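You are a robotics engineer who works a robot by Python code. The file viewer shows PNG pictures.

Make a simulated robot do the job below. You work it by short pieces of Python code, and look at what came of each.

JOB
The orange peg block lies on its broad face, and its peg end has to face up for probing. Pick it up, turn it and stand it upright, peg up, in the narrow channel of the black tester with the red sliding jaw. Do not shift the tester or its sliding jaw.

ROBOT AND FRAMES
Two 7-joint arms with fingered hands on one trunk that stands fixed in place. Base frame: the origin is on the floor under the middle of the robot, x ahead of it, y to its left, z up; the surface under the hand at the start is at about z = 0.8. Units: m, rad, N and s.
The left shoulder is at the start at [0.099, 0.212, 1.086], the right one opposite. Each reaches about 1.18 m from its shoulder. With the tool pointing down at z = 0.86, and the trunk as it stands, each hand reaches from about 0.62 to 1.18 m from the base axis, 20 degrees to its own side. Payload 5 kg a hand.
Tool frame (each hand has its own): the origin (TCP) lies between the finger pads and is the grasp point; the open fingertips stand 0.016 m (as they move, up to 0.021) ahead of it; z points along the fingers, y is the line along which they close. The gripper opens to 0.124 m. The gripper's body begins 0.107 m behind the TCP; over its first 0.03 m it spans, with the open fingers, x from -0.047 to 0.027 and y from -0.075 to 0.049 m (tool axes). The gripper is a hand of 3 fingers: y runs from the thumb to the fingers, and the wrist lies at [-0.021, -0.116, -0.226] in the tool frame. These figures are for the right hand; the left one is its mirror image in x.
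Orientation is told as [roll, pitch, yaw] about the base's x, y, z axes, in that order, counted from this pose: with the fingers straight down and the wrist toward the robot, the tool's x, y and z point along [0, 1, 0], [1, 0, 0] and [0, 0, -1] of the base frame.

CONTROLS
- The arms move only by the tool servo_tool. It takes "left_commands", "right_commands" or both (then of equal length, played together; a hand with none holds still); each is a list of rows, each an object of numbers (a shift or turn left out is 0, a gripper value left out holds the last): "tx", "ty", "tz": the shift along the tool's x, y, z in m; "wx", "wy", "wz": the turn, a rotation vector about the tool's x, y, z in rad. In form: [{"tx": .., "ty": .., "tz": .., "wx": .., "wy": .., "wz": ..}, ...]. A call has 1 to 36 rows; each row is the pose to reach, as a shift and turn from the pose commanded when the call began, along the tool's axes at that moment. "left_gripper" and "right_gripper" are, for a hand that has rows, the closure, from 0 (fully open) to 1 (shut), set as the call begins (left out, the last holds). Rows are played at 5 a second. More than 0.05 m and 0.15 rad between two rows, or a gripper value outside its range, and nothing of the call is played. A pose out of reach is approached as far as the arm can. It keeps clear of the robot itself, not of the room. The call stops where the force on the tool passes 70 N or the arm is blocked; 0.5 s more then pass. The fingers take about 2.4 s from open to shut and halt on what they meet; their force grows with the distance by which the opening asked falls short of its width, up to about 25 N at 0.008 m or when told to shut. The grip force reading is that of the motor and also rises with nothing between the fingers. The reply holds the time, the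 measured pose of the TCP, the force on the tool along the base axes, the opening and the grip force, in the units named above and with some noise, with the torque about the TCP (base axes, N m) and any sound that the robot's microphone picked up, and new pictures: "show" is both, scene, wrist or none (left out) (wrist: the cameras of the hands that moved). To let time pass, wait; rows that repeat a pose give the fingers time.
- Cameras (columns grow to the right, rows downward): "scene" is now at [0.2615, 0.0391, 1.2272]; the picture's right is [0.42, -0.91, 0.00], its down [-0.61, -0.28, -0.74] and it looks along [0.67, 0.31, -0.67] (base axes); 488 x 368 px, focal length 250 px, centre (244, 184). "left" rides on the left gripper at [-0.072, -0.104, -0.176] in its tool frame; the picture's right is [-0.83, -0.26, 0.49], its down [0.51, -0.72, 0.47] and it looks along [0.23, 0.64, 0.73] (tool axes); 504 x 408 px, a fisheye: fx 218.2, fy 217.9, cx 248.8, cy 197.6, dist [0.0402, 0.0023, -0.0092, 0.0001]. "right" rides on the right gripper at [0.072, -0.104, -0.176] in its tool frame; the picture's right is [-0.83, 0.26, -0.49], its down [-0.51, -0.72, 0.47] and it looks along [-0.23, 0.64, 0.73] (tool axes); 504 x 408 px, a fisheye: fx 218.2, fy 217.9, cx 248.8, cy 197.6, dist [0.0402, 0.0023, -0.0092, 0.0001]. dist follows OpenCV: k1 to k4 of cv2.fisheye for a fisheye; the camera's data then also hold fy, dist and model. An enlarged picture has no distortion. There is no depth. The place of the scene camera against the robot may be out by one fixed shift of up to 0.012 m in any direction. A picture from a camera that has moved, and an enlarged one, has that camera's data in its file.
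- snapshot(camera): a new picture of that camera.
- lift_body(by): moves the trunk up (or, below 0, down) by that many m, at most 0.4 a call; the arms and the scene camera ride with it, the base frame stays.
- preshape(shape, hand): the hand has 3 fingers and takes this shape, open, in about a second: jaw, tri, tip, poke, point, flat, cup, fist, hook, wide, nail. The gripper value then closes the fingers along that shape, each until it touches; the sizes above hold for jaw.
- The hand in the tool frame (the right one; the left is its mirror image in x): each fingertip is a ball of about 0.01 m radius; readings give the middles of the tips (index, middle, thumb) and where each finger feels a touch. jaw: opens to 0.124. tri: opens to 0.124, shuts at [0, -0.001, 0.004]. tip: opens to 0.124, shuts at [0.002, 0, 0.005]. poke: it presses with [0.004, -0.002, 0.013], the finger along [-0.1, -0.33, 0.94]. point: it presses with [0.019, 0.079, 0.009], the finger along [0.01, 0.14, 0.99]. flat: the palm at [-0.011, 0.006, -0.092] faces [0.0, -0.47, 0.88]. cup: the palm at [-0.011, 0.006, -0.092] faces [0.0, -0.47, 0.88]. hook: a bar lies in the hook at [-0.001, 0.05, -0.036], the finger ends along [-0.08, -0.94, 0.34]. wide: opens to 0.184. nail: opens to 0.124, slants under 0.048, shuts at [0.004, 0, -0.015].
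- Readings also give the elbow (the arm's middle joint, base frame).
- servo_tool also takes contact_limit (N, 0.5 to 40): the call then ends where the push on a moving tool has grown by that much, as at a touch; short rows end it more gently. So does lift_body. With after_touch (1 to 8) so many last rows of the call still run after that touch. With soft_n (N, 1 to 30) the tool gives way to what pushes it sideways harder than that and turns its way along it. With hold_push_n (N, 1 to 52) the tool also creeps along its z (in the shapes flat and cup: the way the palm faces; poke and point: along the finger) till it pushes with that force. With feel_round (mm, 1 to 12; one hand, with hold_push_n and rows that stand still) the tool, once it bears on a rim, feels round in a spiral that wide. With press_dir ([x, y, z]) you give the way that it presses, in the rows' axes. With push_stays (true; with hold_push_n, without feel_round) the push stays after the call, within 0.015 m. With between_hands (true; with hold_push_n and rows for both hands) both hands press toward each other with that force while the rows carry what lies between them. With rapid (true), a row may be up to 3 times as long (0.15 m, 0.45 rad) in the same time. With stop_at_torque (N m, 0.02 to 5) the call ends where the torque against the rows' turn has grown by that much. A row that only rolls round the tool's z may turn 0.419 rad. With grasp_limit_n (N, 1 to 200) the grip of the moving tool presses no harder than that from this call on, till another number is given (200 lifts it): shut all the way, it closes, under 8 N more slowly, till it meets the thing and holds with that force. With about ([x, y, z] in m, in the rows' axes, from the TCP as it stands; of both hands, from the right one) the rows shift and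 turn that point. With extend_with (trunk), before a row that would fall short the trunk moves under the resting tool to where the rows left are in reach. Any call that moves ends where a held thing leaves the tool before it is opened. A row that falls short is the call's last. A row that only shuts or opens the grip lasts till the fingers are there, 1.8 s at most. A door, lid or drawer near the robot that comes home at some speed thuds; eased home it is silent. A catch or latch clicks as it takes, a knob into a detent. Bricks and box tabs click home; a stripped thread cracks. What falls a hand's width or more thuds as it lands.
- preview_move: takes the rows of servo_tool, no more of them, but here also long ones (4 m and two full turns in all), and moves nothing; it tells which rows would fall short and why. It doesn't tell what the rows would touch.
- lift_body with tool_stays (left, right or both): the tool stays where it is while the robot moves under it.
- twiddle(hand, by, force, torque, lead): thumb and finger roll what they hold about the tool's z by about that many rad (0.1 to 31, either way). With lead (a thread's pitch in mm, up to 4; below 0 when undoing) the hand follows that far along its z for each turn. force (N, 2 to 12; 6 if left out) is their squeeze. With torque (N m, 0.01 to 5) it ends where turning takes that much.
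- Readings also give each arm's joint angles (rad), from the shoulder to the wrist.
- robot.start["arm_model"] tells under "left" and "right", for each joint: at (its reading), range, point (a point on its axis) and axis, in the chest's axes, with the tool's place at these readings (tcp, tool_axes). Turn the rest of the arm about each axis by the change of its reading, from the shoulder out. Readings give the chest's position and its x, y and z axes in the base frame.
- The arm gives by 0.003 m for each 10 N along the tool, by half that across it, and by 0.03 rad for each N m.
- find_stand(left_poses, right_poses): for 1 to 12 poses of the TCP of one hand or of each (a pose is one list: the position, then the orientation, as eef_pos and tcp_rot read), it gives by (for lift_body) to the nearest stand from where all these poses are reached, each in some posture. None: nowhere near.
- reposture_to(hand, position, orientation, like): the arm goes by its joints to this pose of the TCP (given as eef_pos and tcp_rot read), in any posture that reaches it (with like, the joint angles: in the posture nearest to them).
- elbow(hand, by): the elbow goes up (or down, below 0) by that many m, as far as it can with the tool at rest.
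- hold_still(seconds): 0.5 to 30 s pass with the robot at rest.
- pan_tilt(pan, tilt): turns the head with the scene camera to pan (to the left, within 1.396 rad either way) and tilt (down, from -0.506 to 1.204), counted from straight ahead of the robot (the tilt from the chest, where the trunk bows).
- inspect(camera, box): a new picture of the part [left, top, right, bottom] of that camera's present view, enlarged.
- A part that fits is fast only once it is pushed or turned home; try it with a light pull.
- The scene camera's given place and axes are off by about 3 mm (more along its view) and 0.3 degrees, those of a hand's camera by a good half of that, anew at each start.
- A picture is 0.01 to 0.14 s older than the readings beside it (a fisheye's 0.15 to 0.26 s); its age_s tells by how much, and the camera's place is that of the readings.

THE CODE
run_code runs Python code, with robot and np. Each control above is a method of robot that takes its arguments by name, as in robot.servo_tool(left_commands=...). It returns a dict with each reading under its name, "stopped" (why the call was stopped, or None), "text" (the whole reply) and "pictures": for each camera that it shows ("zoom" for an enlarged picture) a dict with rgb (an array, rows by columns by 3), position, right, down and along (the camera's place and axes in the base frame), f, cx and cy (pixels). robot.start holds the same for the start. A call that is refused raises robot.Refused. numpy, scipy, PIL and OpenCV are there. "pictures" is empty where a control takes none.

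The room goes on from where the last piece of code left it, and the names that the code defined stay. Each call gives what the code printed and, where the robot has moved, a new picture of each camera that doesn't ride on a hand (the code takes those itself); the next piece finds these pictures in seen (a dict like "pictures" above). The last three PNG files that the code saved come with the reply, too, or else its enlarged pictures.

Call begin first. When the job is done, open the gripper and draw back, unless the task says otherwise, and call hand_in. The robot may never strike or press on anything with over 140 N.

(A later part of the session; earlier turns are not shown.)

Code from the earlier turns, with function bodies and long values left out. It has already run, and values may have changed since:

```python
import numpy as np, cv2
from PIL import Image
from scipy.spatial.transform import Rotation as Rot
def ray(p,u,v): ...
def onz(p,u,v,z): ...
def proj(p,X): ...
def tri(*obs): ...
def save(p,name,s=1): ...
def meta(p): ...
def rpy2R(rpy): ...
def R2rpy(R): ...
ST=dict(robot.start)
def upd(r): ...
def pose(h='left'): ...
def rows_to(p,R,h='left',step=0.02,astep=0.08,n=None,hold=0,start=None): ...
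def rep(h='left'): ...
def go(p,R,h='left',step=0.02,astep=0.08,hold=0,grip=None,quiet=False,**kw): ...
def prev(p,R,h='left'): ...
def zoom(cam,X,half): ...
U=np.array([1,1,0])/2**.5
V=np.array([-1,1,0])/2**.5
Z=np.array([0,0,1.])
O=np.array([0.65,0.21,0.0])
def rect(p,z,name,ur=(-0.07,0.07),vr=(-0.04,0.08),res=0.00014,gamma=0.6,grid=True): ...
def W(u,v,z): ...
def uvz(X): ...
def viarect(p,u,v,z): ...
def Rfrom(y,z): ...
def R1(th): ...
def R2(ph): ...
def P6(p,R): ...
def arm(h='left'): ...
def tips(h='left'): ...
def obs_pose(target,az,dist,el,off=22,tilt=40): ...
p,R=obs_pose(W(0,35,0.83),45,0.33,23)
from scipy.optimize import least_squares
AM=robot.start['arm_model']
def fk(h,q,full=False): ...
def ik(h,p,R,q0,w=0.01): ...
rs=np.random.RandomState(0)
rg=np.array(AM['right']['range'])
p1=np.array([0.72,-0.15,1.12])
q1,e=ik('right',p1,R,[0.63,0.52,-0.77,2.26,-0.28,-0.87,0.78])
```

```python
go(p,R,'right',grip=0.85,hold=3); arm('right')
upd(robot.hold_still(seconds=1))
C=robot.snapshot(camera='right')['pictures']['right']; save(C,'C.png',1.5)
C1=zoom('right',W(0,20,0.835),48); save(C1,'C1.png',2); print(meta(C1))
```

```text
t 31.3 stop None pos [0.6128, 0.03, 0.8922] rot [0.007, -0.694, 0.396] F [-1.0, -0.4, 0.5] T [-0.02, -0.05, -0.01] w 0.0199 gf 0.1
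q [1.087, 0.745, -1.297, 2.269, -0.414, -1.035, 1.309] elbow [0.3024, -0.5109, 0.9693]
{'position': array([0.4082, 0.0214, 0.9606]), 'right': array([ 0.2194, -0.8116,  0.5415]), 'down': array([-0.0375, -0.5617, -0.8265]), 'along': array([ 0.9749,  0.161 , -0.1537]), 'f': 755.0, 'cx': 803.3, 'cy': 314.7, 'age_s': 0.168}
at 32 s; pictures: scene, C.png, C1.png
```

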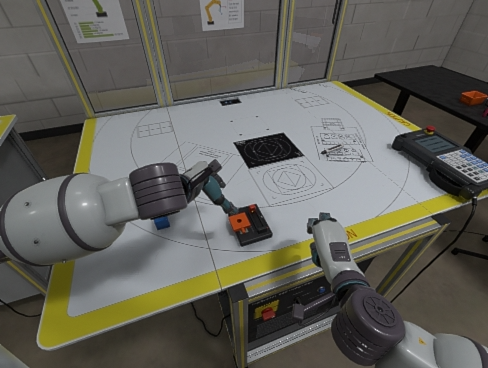

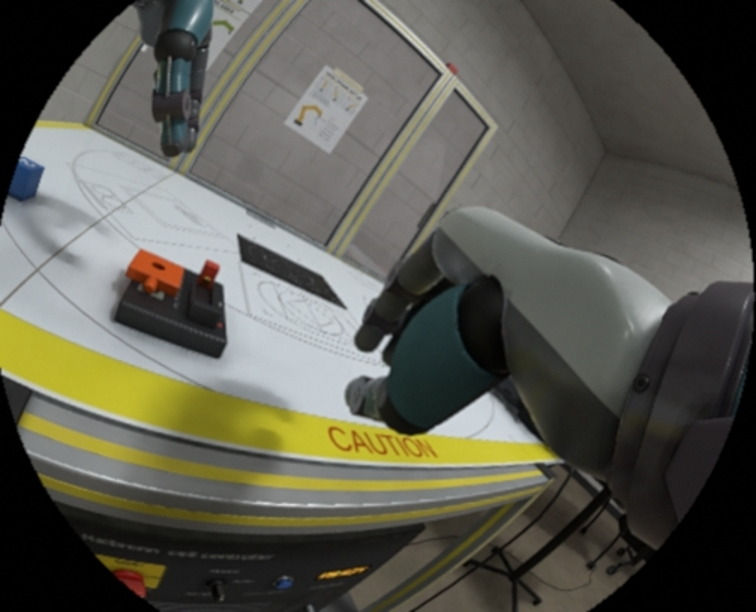

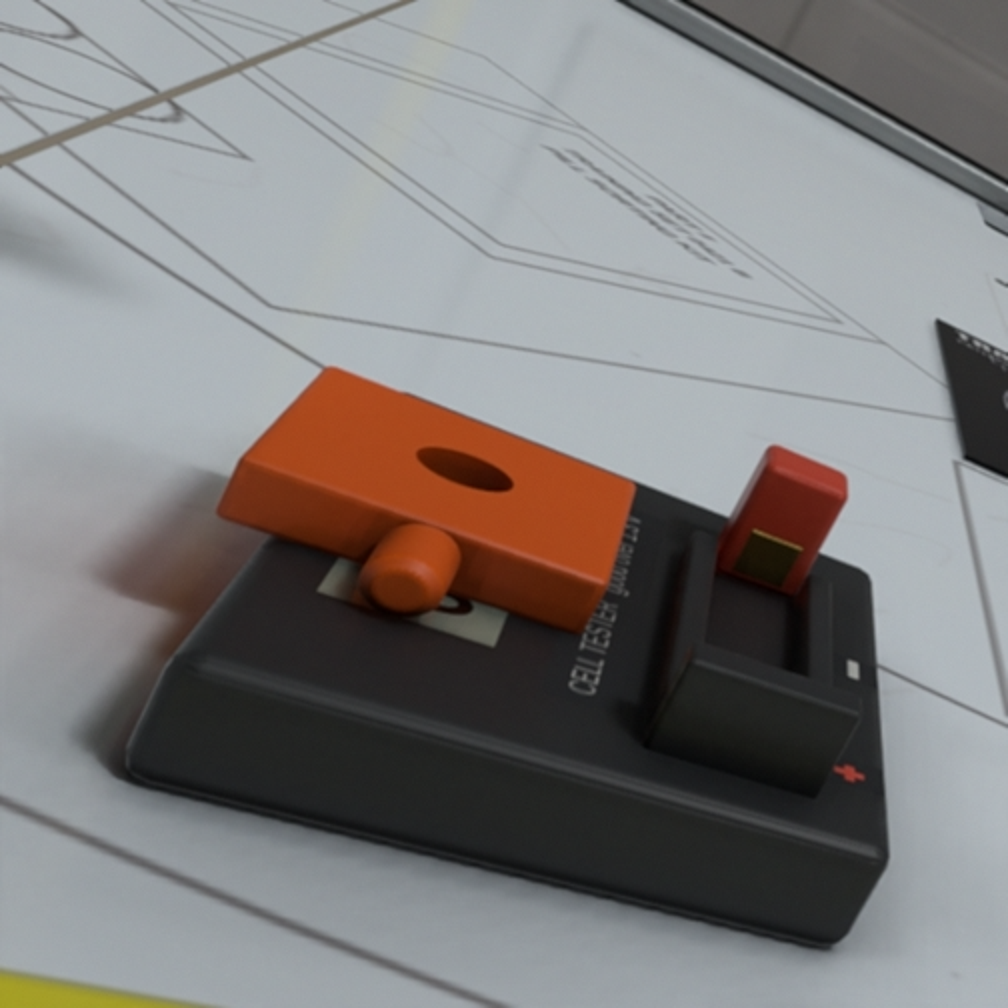

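```python
def virt(p,target,half=0.06,N=900,gamma=0.7,aspect=0.8):
    o=np.array(p['position']); a=np.array(target)-o; d=np.linalg.norm(a); a/=d
    r=np.cross(a,Z); 
    if np.linalg.norm(r)<0.2: r=U-a*(a@U)
    r/=np.linalg.norm(r); dn=np.cross(a,r); f=N/2/(half/d); M=int(N*aspect)
    xx,yy=np.meshgrid((np.arange(N)+.5-N/2)/f,(np.arange(M)+.5-M/2)/f)
    X=o+a+xx.reshape(-1,1)*r+yy.reshape(-1,1)*dn
    px=(proj(p,X)-0.5).reshape(M,N,2).astype(np.float32)
    im=cv2.remap(p['rgb'],px[...,0],px[...,1],cv2.INTER_CUBIC)
    im=(255*(im/255.)**gamma).astype(np.uint8)
    return dict(rgb=im,position=o,right=r,down=dn,along=a,f=f,cx=N/2,cy=M/2)
def line(p,a,b,col=(0,255,0)):
    q=(proj(p,np.array([a,b]))-0.5)*16; cv2.line(p['rgb'],tuple(q[0].astype(int)),tuple(q[1].astype(int)),col,1,cv2.LINE_AA,4)
def wbox(p,c,ax,hs,col=(0,255,0)):
    import itertools
    S=list(itertools.product([-1,1],repeat=3))
    for s in S:
        for i in range(3):
            if s[i]<0:
                t=list(s);t[i]=1
                line(p,c+ax@(np.array(s)*hs),c+ax@(np.array(t)*hs),col)
UVZ=np.stack([U,V,Z],1)
def ubox(p,u0,u1,v0,v1,z0,z1,col=(0,255,0)):
    wbox(p,W((u0+u1)/2,(v0+v1)/2,(z0+z1)/2),UVZ,np.array([(u1-u0)/2000,(v1-v0)/2000,(z1-z0)/2]),col)
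def ball(p,X,r=0.01,col=(255,255,0)):
    q=(proj(p,X)[0]-0.5)*16; d=(X-p['position'])@p['along']
    cv2.circle(p['rgb'],tuple(q.astype(int)),int(16*p['f']*r/d),col,1,cv2.LINE_AA,4); cv2.circle(p['rgb'],tuple(q.astype(int)),24,col,-1,cv2.LINE_AA,4)
def onplane(p,x,y,n,X0):
    o,d=ray(p,x,y); return o+d*((X0-o)@n)/(d@n)
def rectv(p,u,name,vr=(-0.045,0.075),zr=(0.80,0.87),res=0.0001,gamma=0.6):
    vs=np.arange(vr[1],vr[0],-res)-res/2; zs=np.arange(zr[1],zr[0],-res)-res/2
    vv,zz=np.meshgrid(vs,zs)
    X=O+u/1000*U+vv.reshape(-1,1)*V+zz.reshape(-1,1)*Z
    px=(proj(p,X)-0.5).reshape(*vv.shape,2).astype(np.float32)
    im=cv2.remap(p['rgb'],px[...,0],px[...,1],cv2.INTER_CUBIC); im=(255*(im/255.)**gamma).astype(np.uint8)
    for a in np.arange(np.ceil(vr[0]*100)/100,vr[1],0.01):
        x=int((vr[1]-a)/res); cv2.line(im,(x,0),(x,12),(0,255,0),1); cv2.putText(im,'%d'%round(a*1000),(x+2,24),0,0.45,(0,255,0),1)
    for a in np.arange(np.ceil(zr[0]*100)/100,zr[1],0.01):
        y=int((zr[1]-a)/res); cv2.line(im,(0,y),(12,y),(0,255,0),1); cv2.putText(im,'%d'%round(a*1000),(14,y+4),0,0.45,(0,255,0),1)
    Image.fromarray(im).save(name); return im
rectv(C1,-16,'Cv1.png'); rectv(C1,30,'Cv2.png',zr=(0.815,0.865)); rectv(C1,-47,'Cv3.png',zr=(0.795,0.855))
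```

```text
at 32 s; pictures: Cv1.png, Cv2.png, Cv3.png
```

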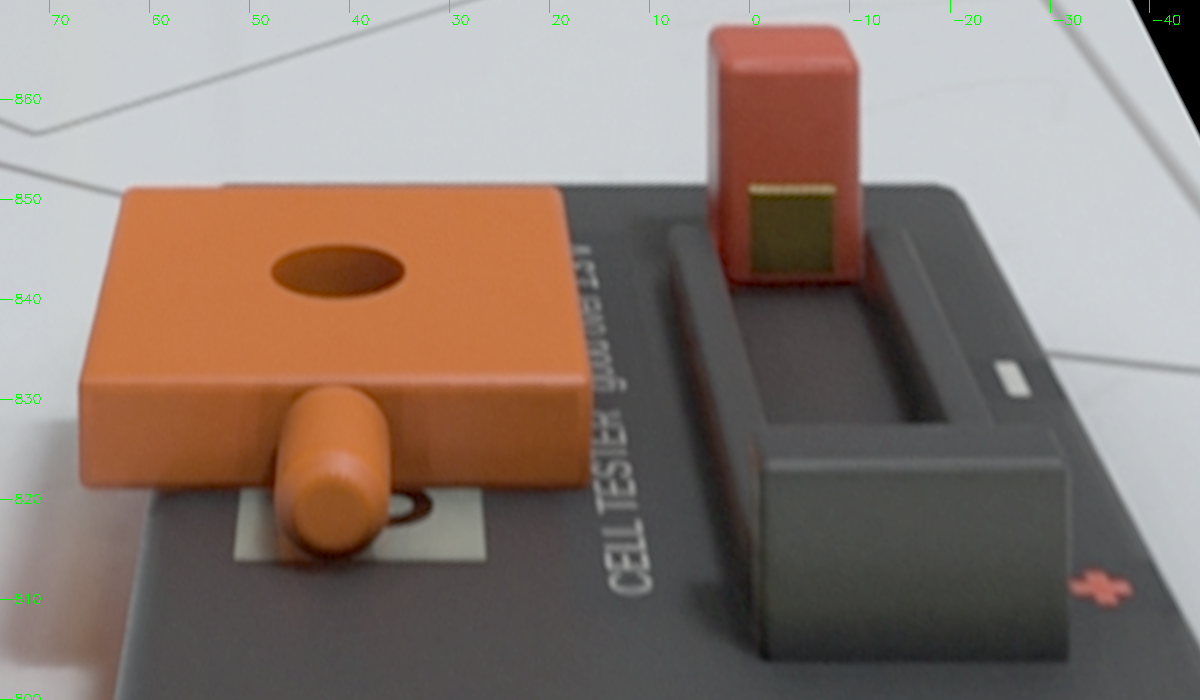

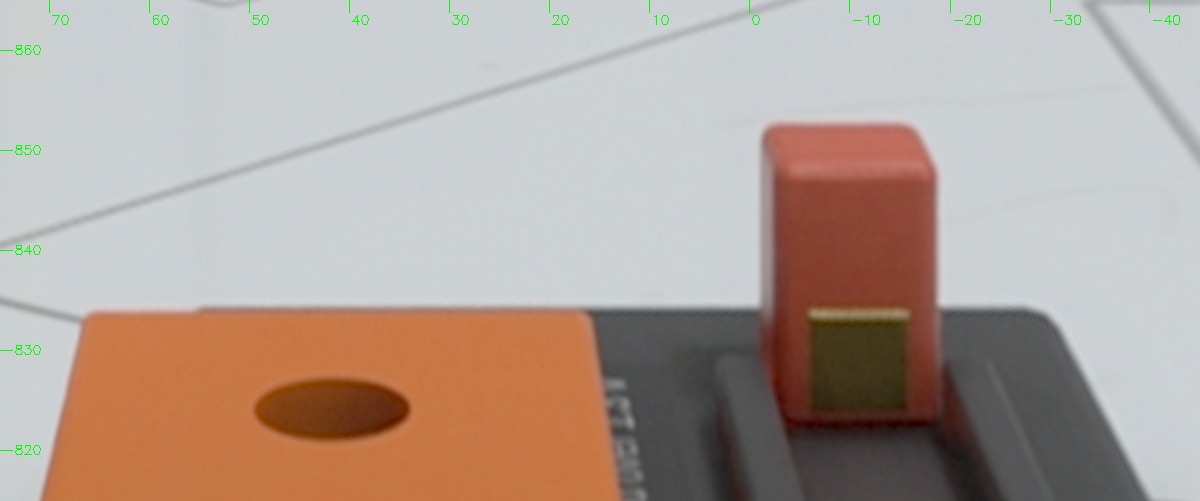

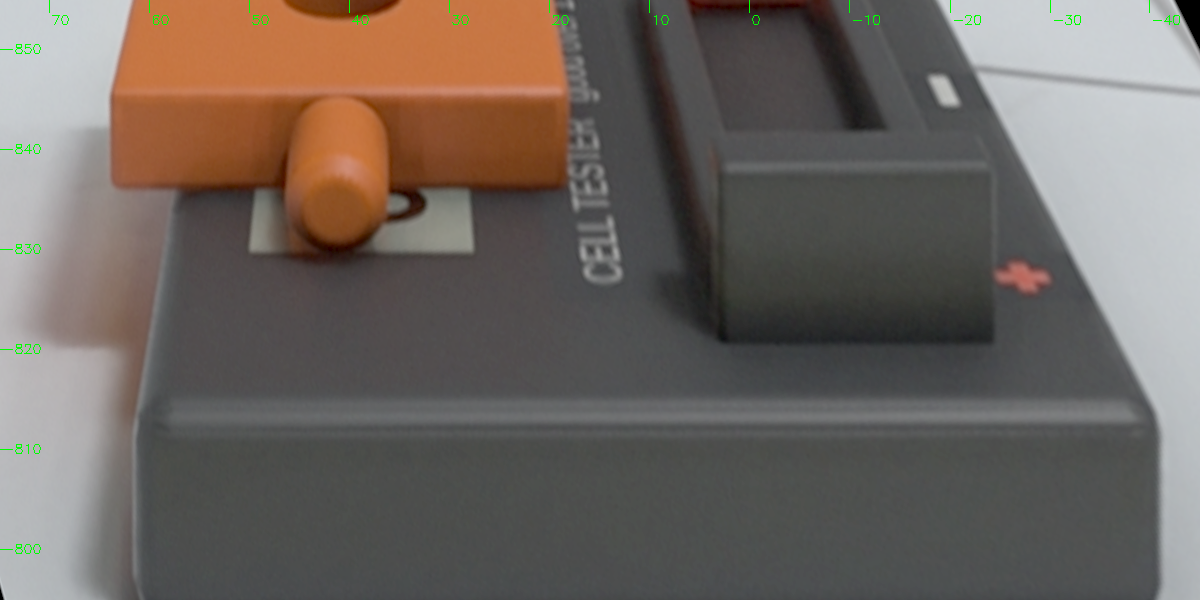

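```python
go(W(8,30,0.90),R1(35)); go(W(8,30,0.865),R1(35),step=0.01,hold=3); arm()
upd(robot.hold_still(seconds=0.6)); rep()
print(uvz(tips()))
D=zoom('right',W(0,30,0.85),48); Dv=virt(D,W(0,25,0.85),0.07)
for i in (0,2): ball(Dv,tips()[i])
save(Dv,'Dv.png')
E=robot.snapshot(camera='left')['pictures']['left']; save(E,'E.png',1.5)
E1=zoom('left',W(8,30,0.85),60); Ev=virt(E1,W(8,25,0.845),0.07)
for i in (0,2): ball(Ev,tips()[i])
save(Ev,'Ev.png')
```

```text
t 33.6 stop None pos [0.6353, 0.2377, 0.899] rot [-0.606, -0.003, 0.785] F [-0.4, -0.8, 0.3] T [0.02, 0.02, 0.01] w 0.081 gf 0.0
t 35.0 stop None pos [0.6333, 0.2359, 0.8665] rot [-0.617, 0.002, 0.786] F [-0.3, 0.6, 0.2] T [-0.02, 0.01, 0.02] w 0.081 gf 0.1
q [0.635, 0.934, -0.562, 2.295, 0.168, -1.316, 1.923] elbow [0.1531, 0.5884, 0.9728]
t 35.6 stop None pos [0.6333, 0.2359, 0.8665] rot [-0.617, 0.002, 0.786] F [-0.1, 1.0, -0.5] T [0.0, 0.0, 0.0] w 0.081 gf 0.1
[[ 56.198   27.3308   0.8619]
 [  2.756   73.3798   0.9048]
 [-44.7992  28.2878   0.8637]]
at 36 s; pictures: scene, Dv.png, E.png, Ev.png
```

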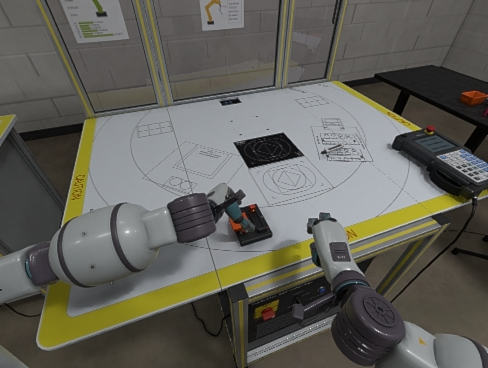

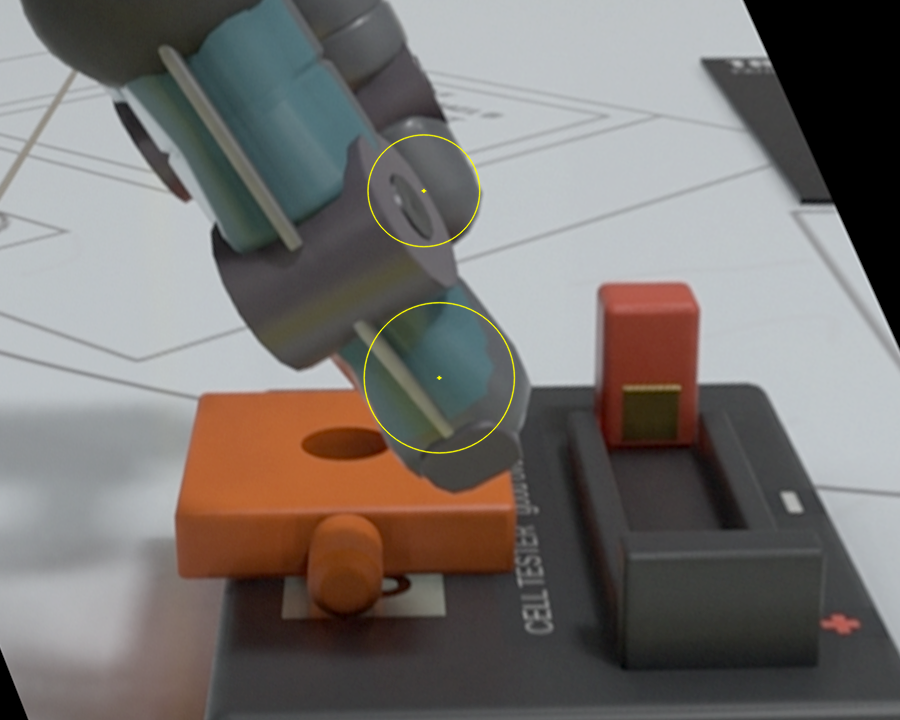

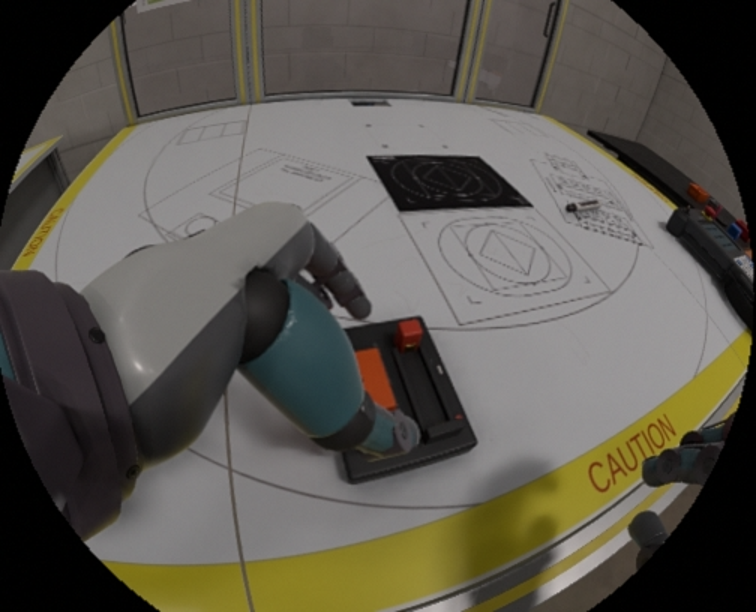

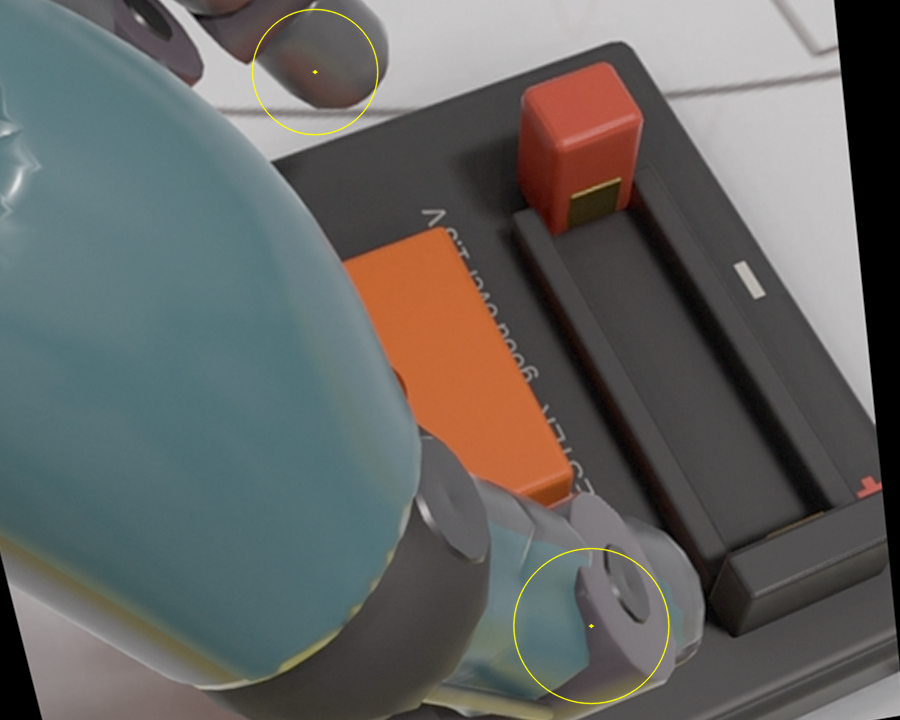

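```python
go(W(7,27,0.85),R1(35),step=0.005,hold=2,contact_limit=2)
r=go(W(7,27,0.828),R1(35),step=0.0012,contact_limit=1.5)
print(r['text'])
print(uvz(tips()))
D=zoom('right',W(0,30,0.84),44); Dv=virt(D,W(0,25,0.84),0.07)
for i in (0,2): ball(Dv,tips()[i])
save(Dv,'Dv.png')
r=upd(robot.hold_still(seconds=0.8)); rep()
E1=zoom('left',W(8,30,0.84),60); Ev=virt(E1,W(8,25,0.84),0.07)
for i in (0,2): ball(Ev,tips()[i])
save(Ev,'Ev.png')
```

```text
t 37.0 stop None pos [0.6366, 0.2341, 0.8502] rot [-0.608, -0.001, 0.785] F [0.3, 0.0, -0.5] T [-0.01, 0.01, -0.03] w 0.081 gf 0.1
t 39.9 stop stopped in row 12 (left hand): the force on the tool changed by as much as was asked; the commanded pose now lies on the row's line, as far along as the tool got pos [0.6349, 0.2349, 0.8391] rot [-0.608, 0.001, 0.785] F [1.0, 0.1, 1.1] T [-0.03, 0.01, 0.0] w 0.081 gf 0.0
time_s: 39.9
left_eef_pos: [0.6349, 0.2349, 0.8391]
left_tcp_rot: [-0.608, 0.001, 0.785]
left_ft_force: [1.0, 0.1, 1.1]
left_ft_torque: [-0.03, 0.01, 0.0]
left_width: 0.081
left_grasp_force: 0.0
left_shape: tip
left_fingertips: [[0.0003, 0.0497, 0.0053], [0.0131, -0.0038, -0.0563], [0.0002, -0.0513, 0.0034]]
left_touch: [-, -, [0.0073, -0.0559, 0.0151]]
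left_joint angles: [0.613, 0.906, -0.578, 2.253, 0.122, -1.281, 1.918]
left_elbow: [0.1507, 0.5764, 0.9618]
right_eef_pos: [0.6128, 0.0299, 0.8921]
right_tcp_rot: [0.007, -0.695, 0.397]
right_ft_force: [0.7, -0.6, -0.5]
right_ft_torque: [0.03, -0.03, -0.01]
right_width: 0.0199
right_grasp_force: 0.1
right_shape: jaw
right_fingertips: [[0.0078, 0.0196, 0.0047], [-0.0149, 0.019, 0.0046], [-0.0004, -0.0199, 0.0028]]
right_joint angles: [1.087, 0.745, -1.295, 2.271, -0.414, -1.035, 1.307]
right_elbow: [0.2999, -0.51, 0.97]
left joints allow a turn about the tool's z of: [6.109, -1.396]
trunk travel left (down, up): [-0.455, 0.109]
chest position: [0.0486, 0.0003, 1.2705]
chest axes: [[0.9047, 0.0, -0.426], [0.0, 1.0, 0.0], [0.426, 0.0, 0.9047]]
head pan, tilt: [0.436, 0.738]
stopped in row 12 (left hand): the force on the tool changed by as much as was asked; the commanded pose now lies on the row's line, as far along as the tool got
[[ 56.624   25.4832   0.8345]
 [  3.1855  71.1982   0.8778]
 [-44.3739  26.5267   0.8362]]
t 40.7 stop None pos [0.635, 0.2349, 0.839] rot [-0.608, 0.001, 0.785] F [0.6, 0.7, 0.3] T [-0.02, -0.01, 0.02] w 0.0784 gf 0.0
at 41 s; pictures: scene, Dv.png, Ev.png
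```

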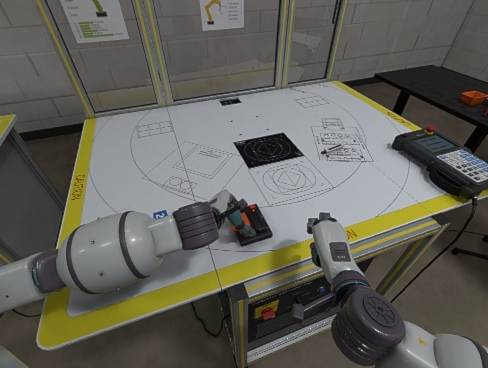

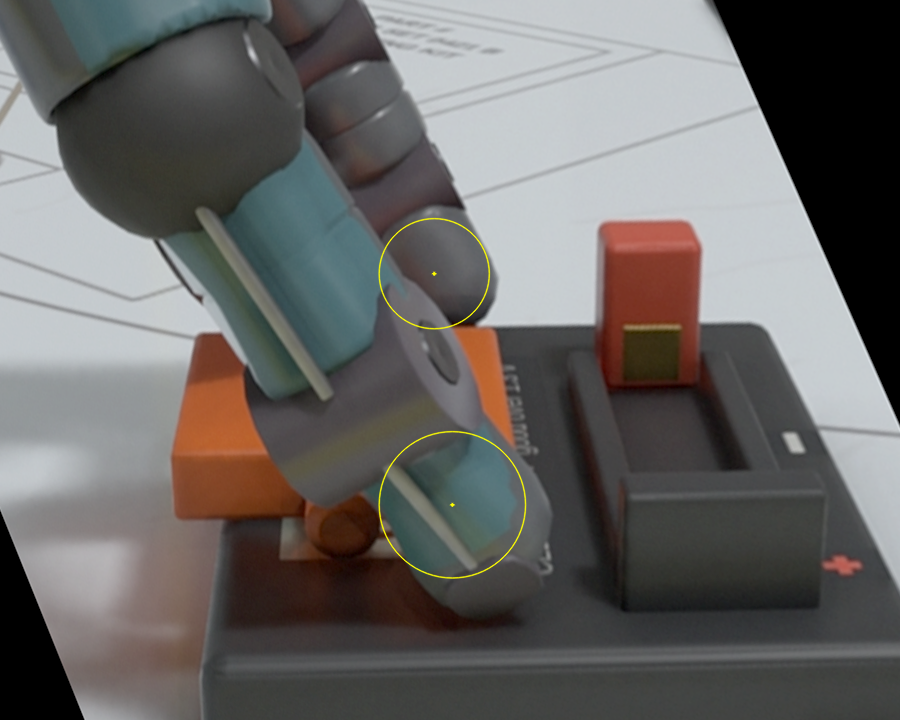

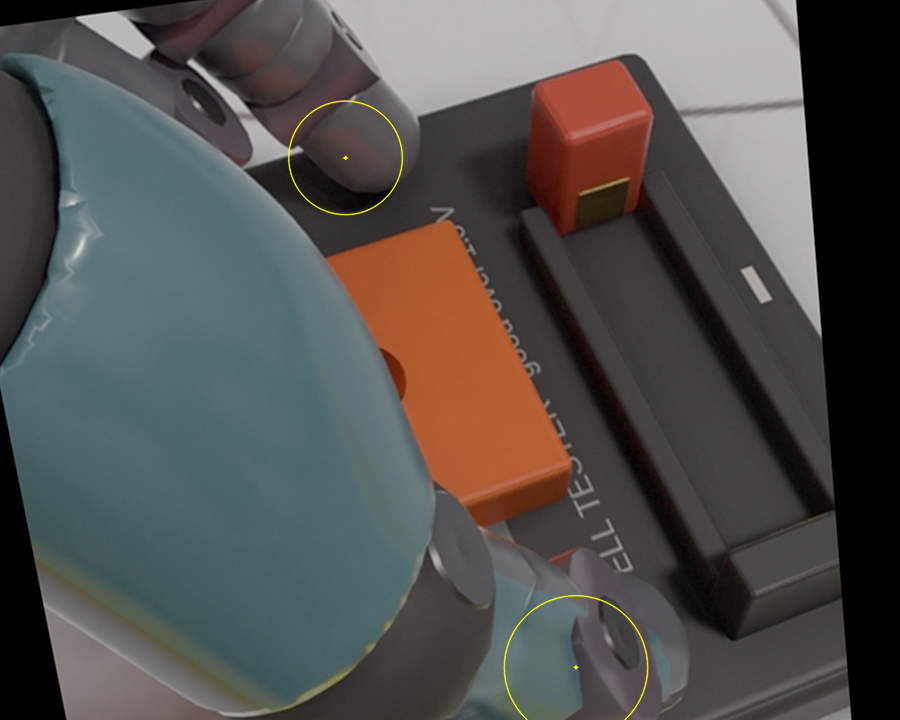

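```python
ZT=0.8225
go(W(7,27,0.90),R1(35),step=0.015)
prev(W(-40,40,0.92),R2(10))
go(W(-40,40,0.92),R2(10),grip=0.6,hold=3); arm()
upd(robot.hold_still(seconds=0.6)); rep(); print(ST['left_fingertips'])
pl,Rl=pose()
D=zoom('right',pl+Z*0.015,55); Dv=virt(D,pl+Z*0.01,0.06)
for i in (0,2): ball(Dv,tips()[i])
line(Dv,pl-Rl[:,1]*0.05,pl+Rl[:,1]*0.05);line(Dv,pl,pl-Rl[:,2]*0.02)
save(Dv,'Dv.png')
E1=zoom('left',pl,60); Ev=virt(E1,pl,0.06)
for i in (0,2): ball(Ev,tips()[i])
save(Ev,'Ev.png')
```

```text
t 42.2 stop None pos [0.6363, 0.2333, 0.9003] rot [-0.613, 0.003, 0.786] F [1.3, 0.1, 0.0] T [0.0, 0.02, -0.01] w 0.0811 gf 0.1
every row is in reach
left fingertips at the last pose, as now bent (base frame): [[0.63, 0.176, 0.914], [0.593, 0.215, 0.976], [0.559, 0.247, 0.915]]
t 47.3 stop None pos [0.5936, 0.2097, 0.9187] rot [0.182, 0.0, -0.786] F [0.1, -0.2, 0.5] T [-0.03, -0.03, 0.04] w 0.0508 gf 0.0
q [1.152, 1.126, -0.885, 2.276, 0.927, -1.098, 0.218] elbow [0.2359, 0.6317, 1.1047]
t 47.9 stop None pos [0.5937, 0.2097, 0.9188] rot [0.181, -0.002, -0.784] F [-1.0, -0.5, 0.3] T [0.03, 0.03, -0.01] w 0.0508 gf 0.2
[[-0.0001, 0.0333, 0.0048], [0.0131, -0.0038, -0.0563], [-0.0001, -0.0357, 0.0028]]
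at 48 s; pictures: scene, Dv.png, Ev.png
```

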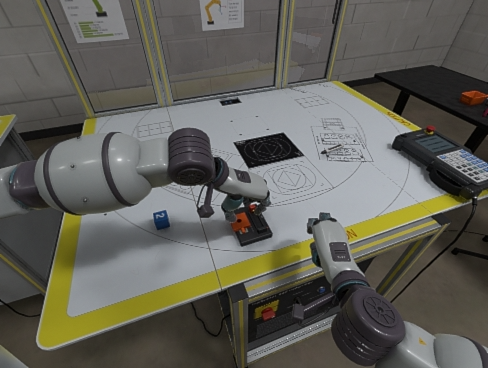

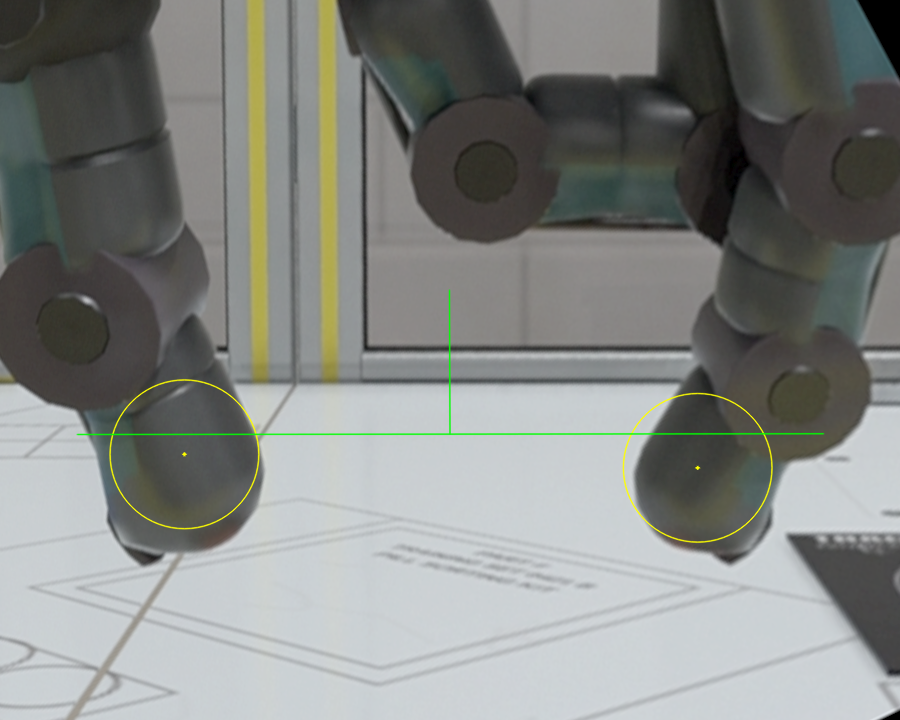

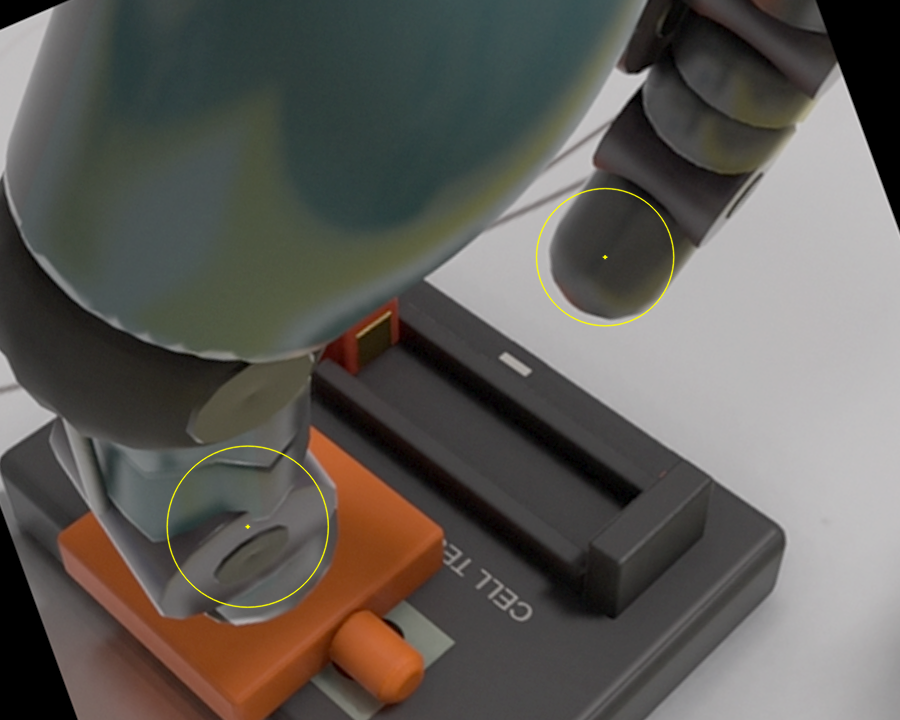

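```python
PADZ=0.005
def tcp_for(c,R): return np.array(c)-PADZ*R[:,2]
def padpt(): p,R=pose(); return p+PADZ*R[:,2]
def fine(c,R,n=2,tol=0.0004,**kw):
    # closed-loop trim on measured pose
    for i in range(n):
        e=tcp_for(c,R)-pose()[0]; a=np.linalg.norm(Rot.from_matrix(pose()[1].T@R).as_rotvec())
        if np.linalg.norm(e)<tol and a<0.008: break
        go(tcp_for(c,R),R,step=0.004,hold=2,quiet=True,**kw)
    rep(); print('pad',uvz(padpt()))
Ra=R1(35)
go(tcp_for(W(9,62.5,0.90),Ra),Ra,grip=0.47)
go(tcp_for(W(9,62.5,ZT+0.022),Ra),Ra,step=0.01,hold=2,contact_limit=3)
fine(W(9,62.5,ZT+0.02),Ra,contact_limit=2); arm()
def look(c,half=0.05,cams=('right','left'),extra=None):
    out={}
    for cam in cams:
        P=robot.snapshot(camera=cam)['pictures'][cam]
        d=np.linalg.norm(np.array(c)-P['position'])
        Dz=zoom(cam,c,max(30,P['f']*half/d*1.15)); Dv=virt(Dz,c,half); out[cam]=(Dz,dict(Dv,rgb=Dv['rgb'].copy()))
        p,R=pose(); w=ST['left_width']/2
        for s in (-1,1): ball(Dv,padpt()+s*w*R[:,1],0.002)
        if extra: extra(Dv)
        save(Dv,cam+'_v.png')
    return out
K=look(W(5,50,0.835),0.055)
```

```text
t 52.7 stop None pos [0.6104, 0.2642, 0.9061] rot [-0.613, 0.001, 0.783] F [-0.3, 0.3, 0.0] T [0.0, -0.01, 0.01] w 0.0633 gf 0.1
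t 55.6 stop None pos [0.6095, 0.2614, 0.8455] rot [-0.611, 0.0, 0.789] F [-0.5, -0.3, -0.6] T [-0.01, -0.04, 0.0] w 0.0633 gf 0.0
t 57.2 stop None pos [0.6105, 0.2628, 0.8465] rot [-0.609, -0.001, 0.78] F [0.8, -0.5, -0.1] T [0.04, 0.0, 0.0] w 0.0633 gf 0.1
pad [ 9.3932 62.4057  0.8424]
q [0.564, 1.038, -0.565, 2.309, 0.15, -1.225, 1.998] elbow [0.127, 0.6128, 1.0078]
at 57 s; pictures: scene, right_v.png, left_v.png
```

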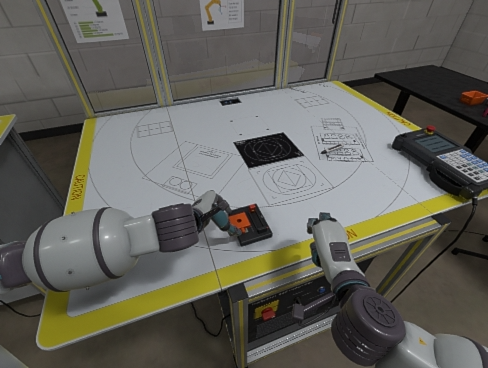

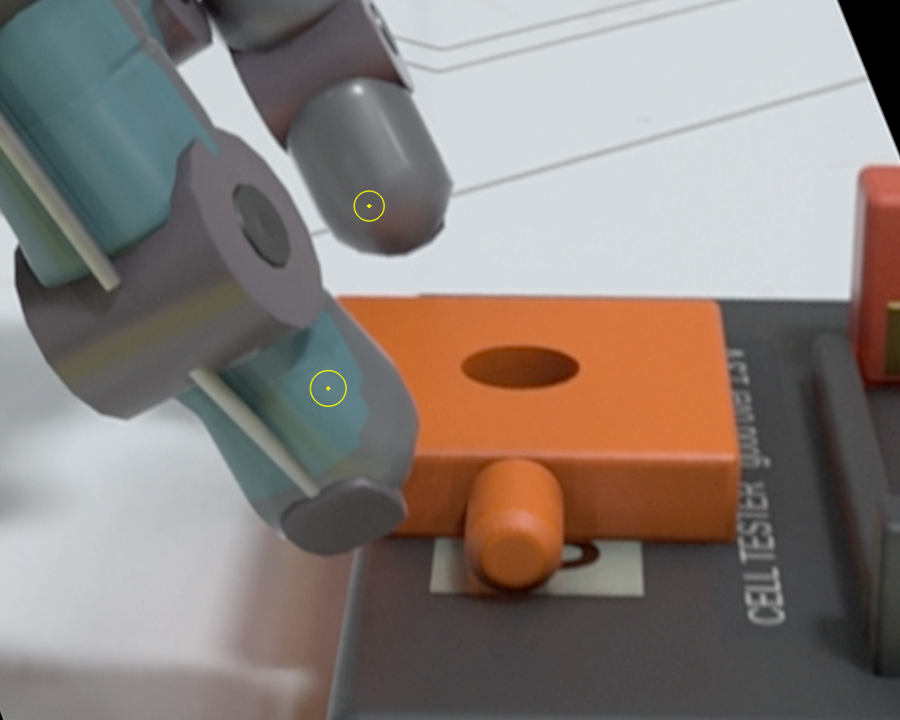

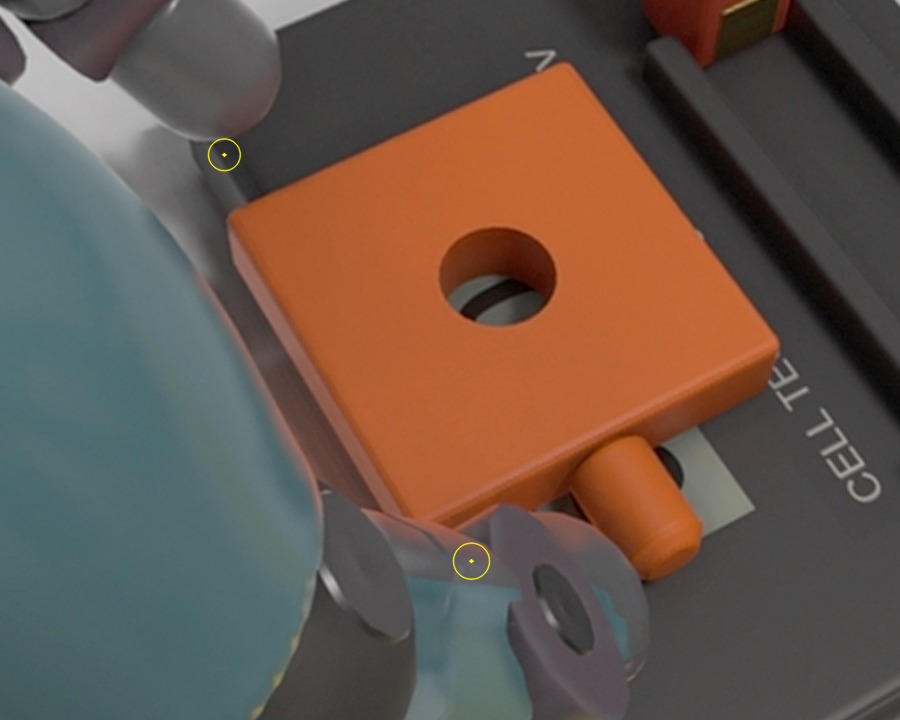

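```python
Lv=K['left'][1];Rv=K['right'][1]
for k,a,b in [('hole',(498,277),(520,367)),('nr',(777,345),(737,456)),('fr',(567,66),(719,304)),('pegtip',(676,556),(513,557)),('index',(205,70),(380,185))]:
    X,e=tri((Lv,*a),(Rv,*b)); print(k,uvz(X),np.round(e,4), uvz(onz(Lv,*a,ZT+0.0113)))
print(uvz(tips()),ST['left_fingertips'])
```

```text
hole [13.5588 39.7713  0.8316] [0.002 0.002] [13.1553 38.4694  0.8338]
nr [-11.8922  14.2249   0.8313] [0.0018 0.0018] [-12.3286  13.401    0.8338]
fr [39.0268 13.8564  0.8308] [0.0017 0.0017] [37.7834 13.4348  0.8338]
pegtip [-28.2441  39.4374   0.8258] [0.0024 0.0024] [-30.0811  39.6482   0.8338]
index [54.1243 60.0661  0.8418] [0.0017 0.0017] [61.1385 56.3915  0.8338]
[[ 51.6944  62.4159   0.8419]
 [  5.7977 108.2372   0.8852]
 [-34.5008  64.0804   0.8448]] [[0.0005, 0.0423, 0.0053], [0.0131, -0.0038, -0.0563], [-0.0002, -0.0439, 0.0022]]
at 57 s; pictures: none, as the robot has not moved
```

```python
go(tcp_for(W(11,63,ZT+0.02),Ra),Ra,step=0.002,hold=1,quiet=True)
r=go(tcp_for(W(11,63,ZT+0.0095),Ra),Ra,step=0.001,hold=2,contact_limit=1.5)
print(r.get('left_touch')); print('pad',uvz(padpt()))
K=look(W(5,50,0.835),0.055)
```

```text
t 61.3 stop stopped in row 14 (left hand): the force on the tool changed by as much as was asked; the commanded pose now lies on the row's line, as far along as the tool got pos [0.6094, 0.265, 0.8362] rot [-0.611, 0.0, 0.788] F [-0.2, -0.2, -0.2] T [0.0, 0.01, 0.02] w 0.0634 gf 0.0
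None
pad [10.1898 64.731   0.8321]
at 61 s; pictures: scene, right_v.png, left_v.png
```

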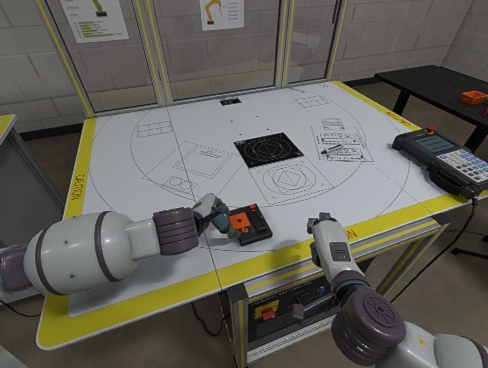

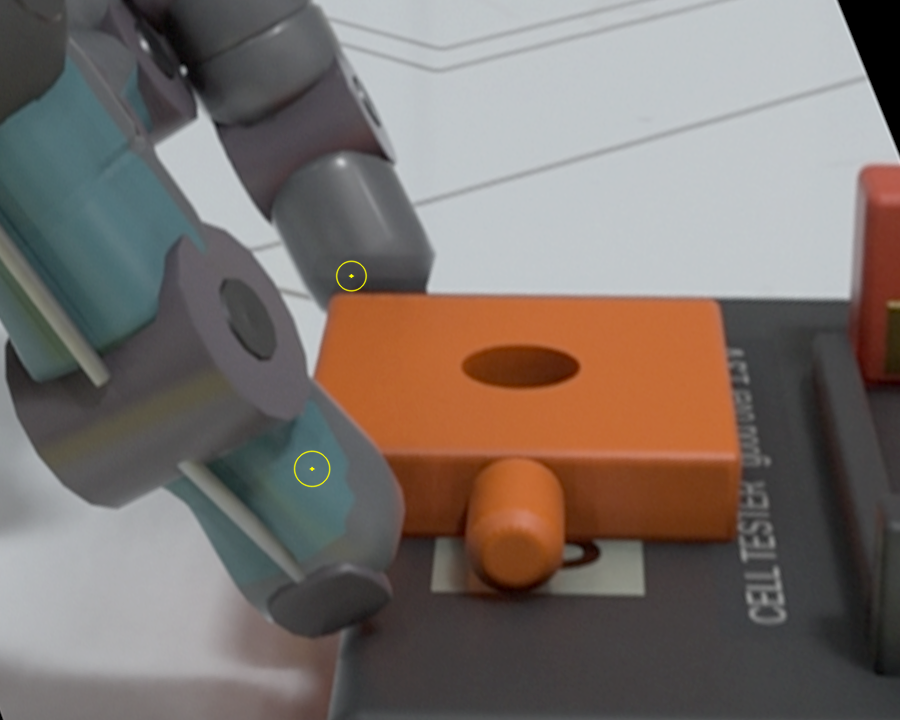

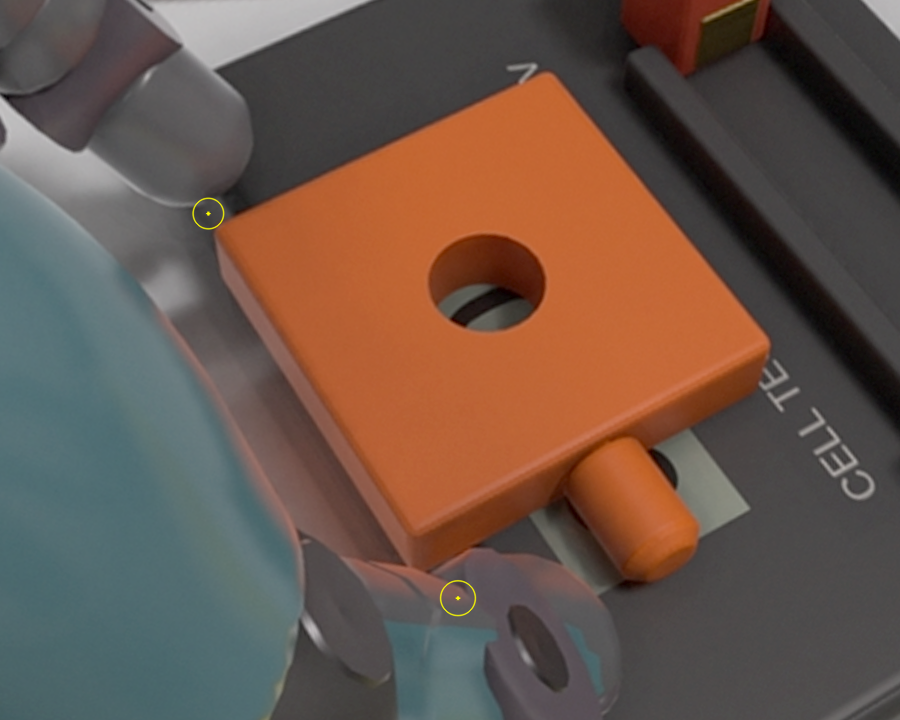

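```python
def nudge(du,dv,dz,n=None,hold=2,step=0.002,grip=None,rot=None,**kw):
    p0,Rr=pose(); d=(du*U+dv*V+dz*Z)/1000
    Rn=Rr if rot is None else Rot.from_rotvec(rot).as_matrix()@Rr
    a={'left_commands':rows_to(p0+d,Rn,'left',step=step,n=n,hold=hold)}
    if grip is not None: a['left_gripper']=grip
    r=upd(robot.servo_tool(**a,**kw)); rep(); print('  pad',uvz(padpt()),'touch',r.get('left_touch'), [l for l in r['text'].split('\n') if 'sound' in l.lower() or 'heard' in l.lower()]); return r
r=nudge(0.8,-2,0.7,step=0.001,contact_limit=2.5)
r=nudge(0,0,0,hold=10,grip=1.0,grasp_limit_n=5)
print(ST['left_fingertips'])
K=look(W(5,50,0.835),0.055)
```

```text
t 62.6 stop None pos [0.611, 0.2632, 0.8379] rot [-0.611, 0.002, 0.788] F [-0.6, 1.0, 1.6] T [-0.02, 0.03, -0.01] w 0.065 gf 0.1
  pad [10.0402 62.3268  0.8338] touch [None, None, [0.0052, -0.0485, 0.0156]] []
t 65.2 stop None pos [0.6112, 0.2632, 0.8377] rot [-0.611, -0.002, 0.79] F [-1.8, 0.5, 1.5] T [0.0, -0.04, 0.0] w 0.0463 gf 5.1
  pad [10.2037 62.1855  0.8336] touch [[0.0001, 0.0245, 0.0064], None, [-0.0005, -0.0292, 0.0033]] []
[[-0.0008, 0.0305, 0.0046], [0.0132, -0.0038, -0.0691], [0.0, -0.0362, 0.0026]]
at 65 s; pictures: scene, right_v.png, left_v.png
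```

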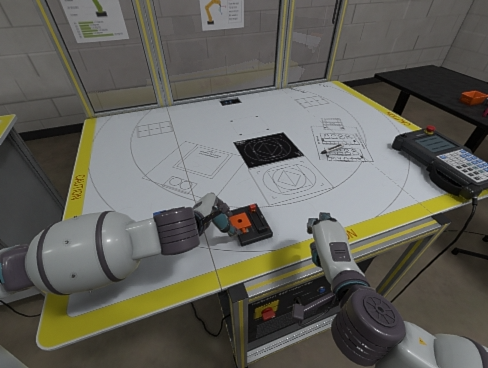

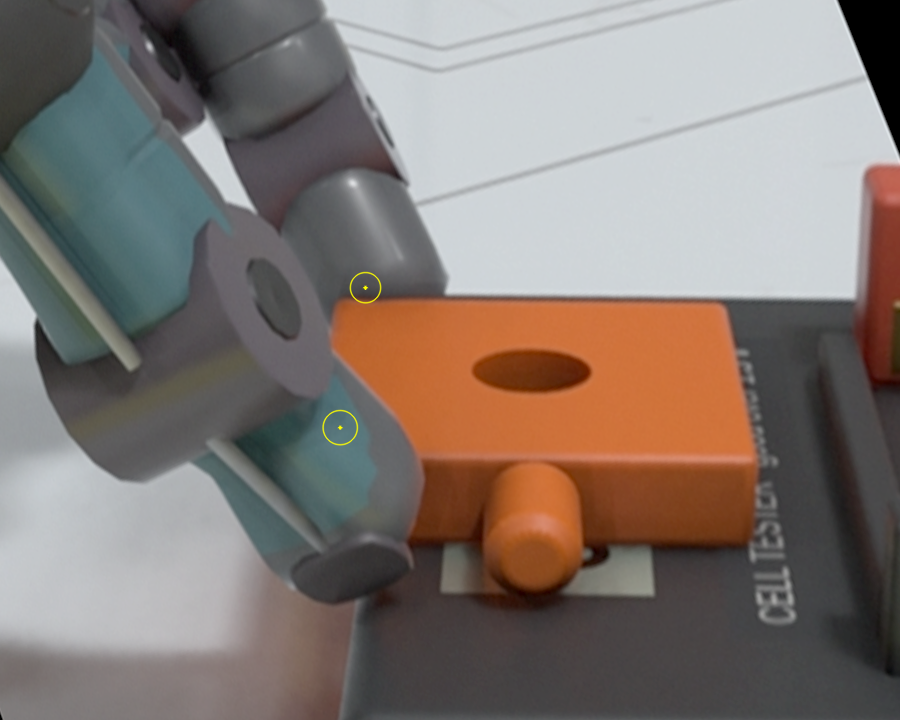

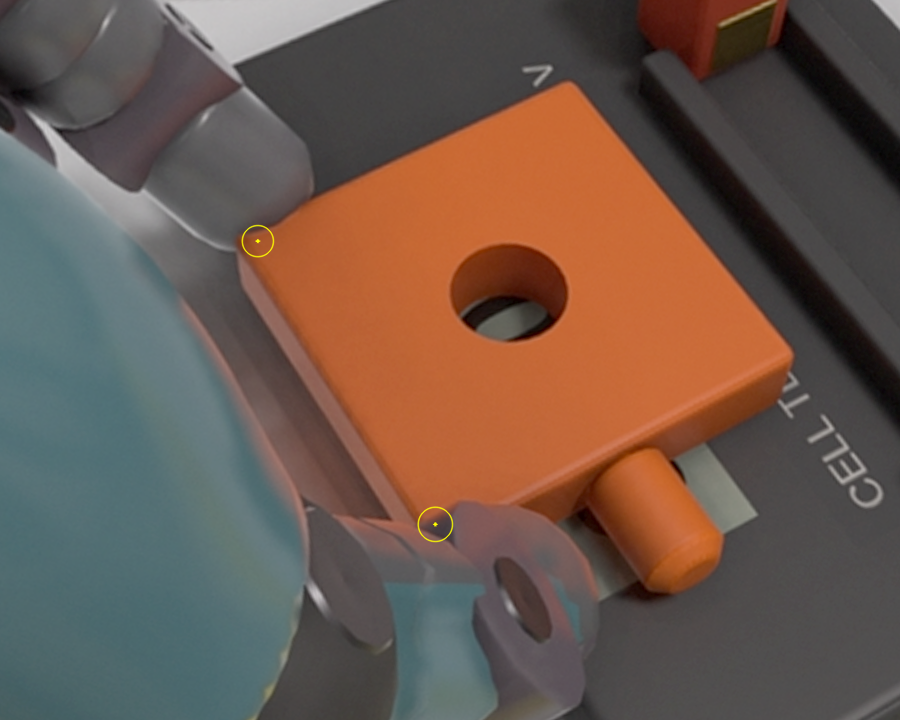

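```python
r=nudge(0,0.3,4,step=0.001,hold=3)
K=look(W(5,40,0.835),0.06)
```

```text
t 66.9 stop None pos [0.613, 0.2642, 0.8403] rot [-0.611, 0.0, 0.79] F [0.1, 0.2, -0.1] T [-0.01, -0.04, -0.03] w 0.0463 gf 4.7
  pad [12.1754 61.6197  0.8362] touch [[-0.0012, 0.0241, 0.0053], None, [-0.0003, -0.0275, 0.0027]] []
at 67 s; pictures: scene, right_v.png, left_v.png
```

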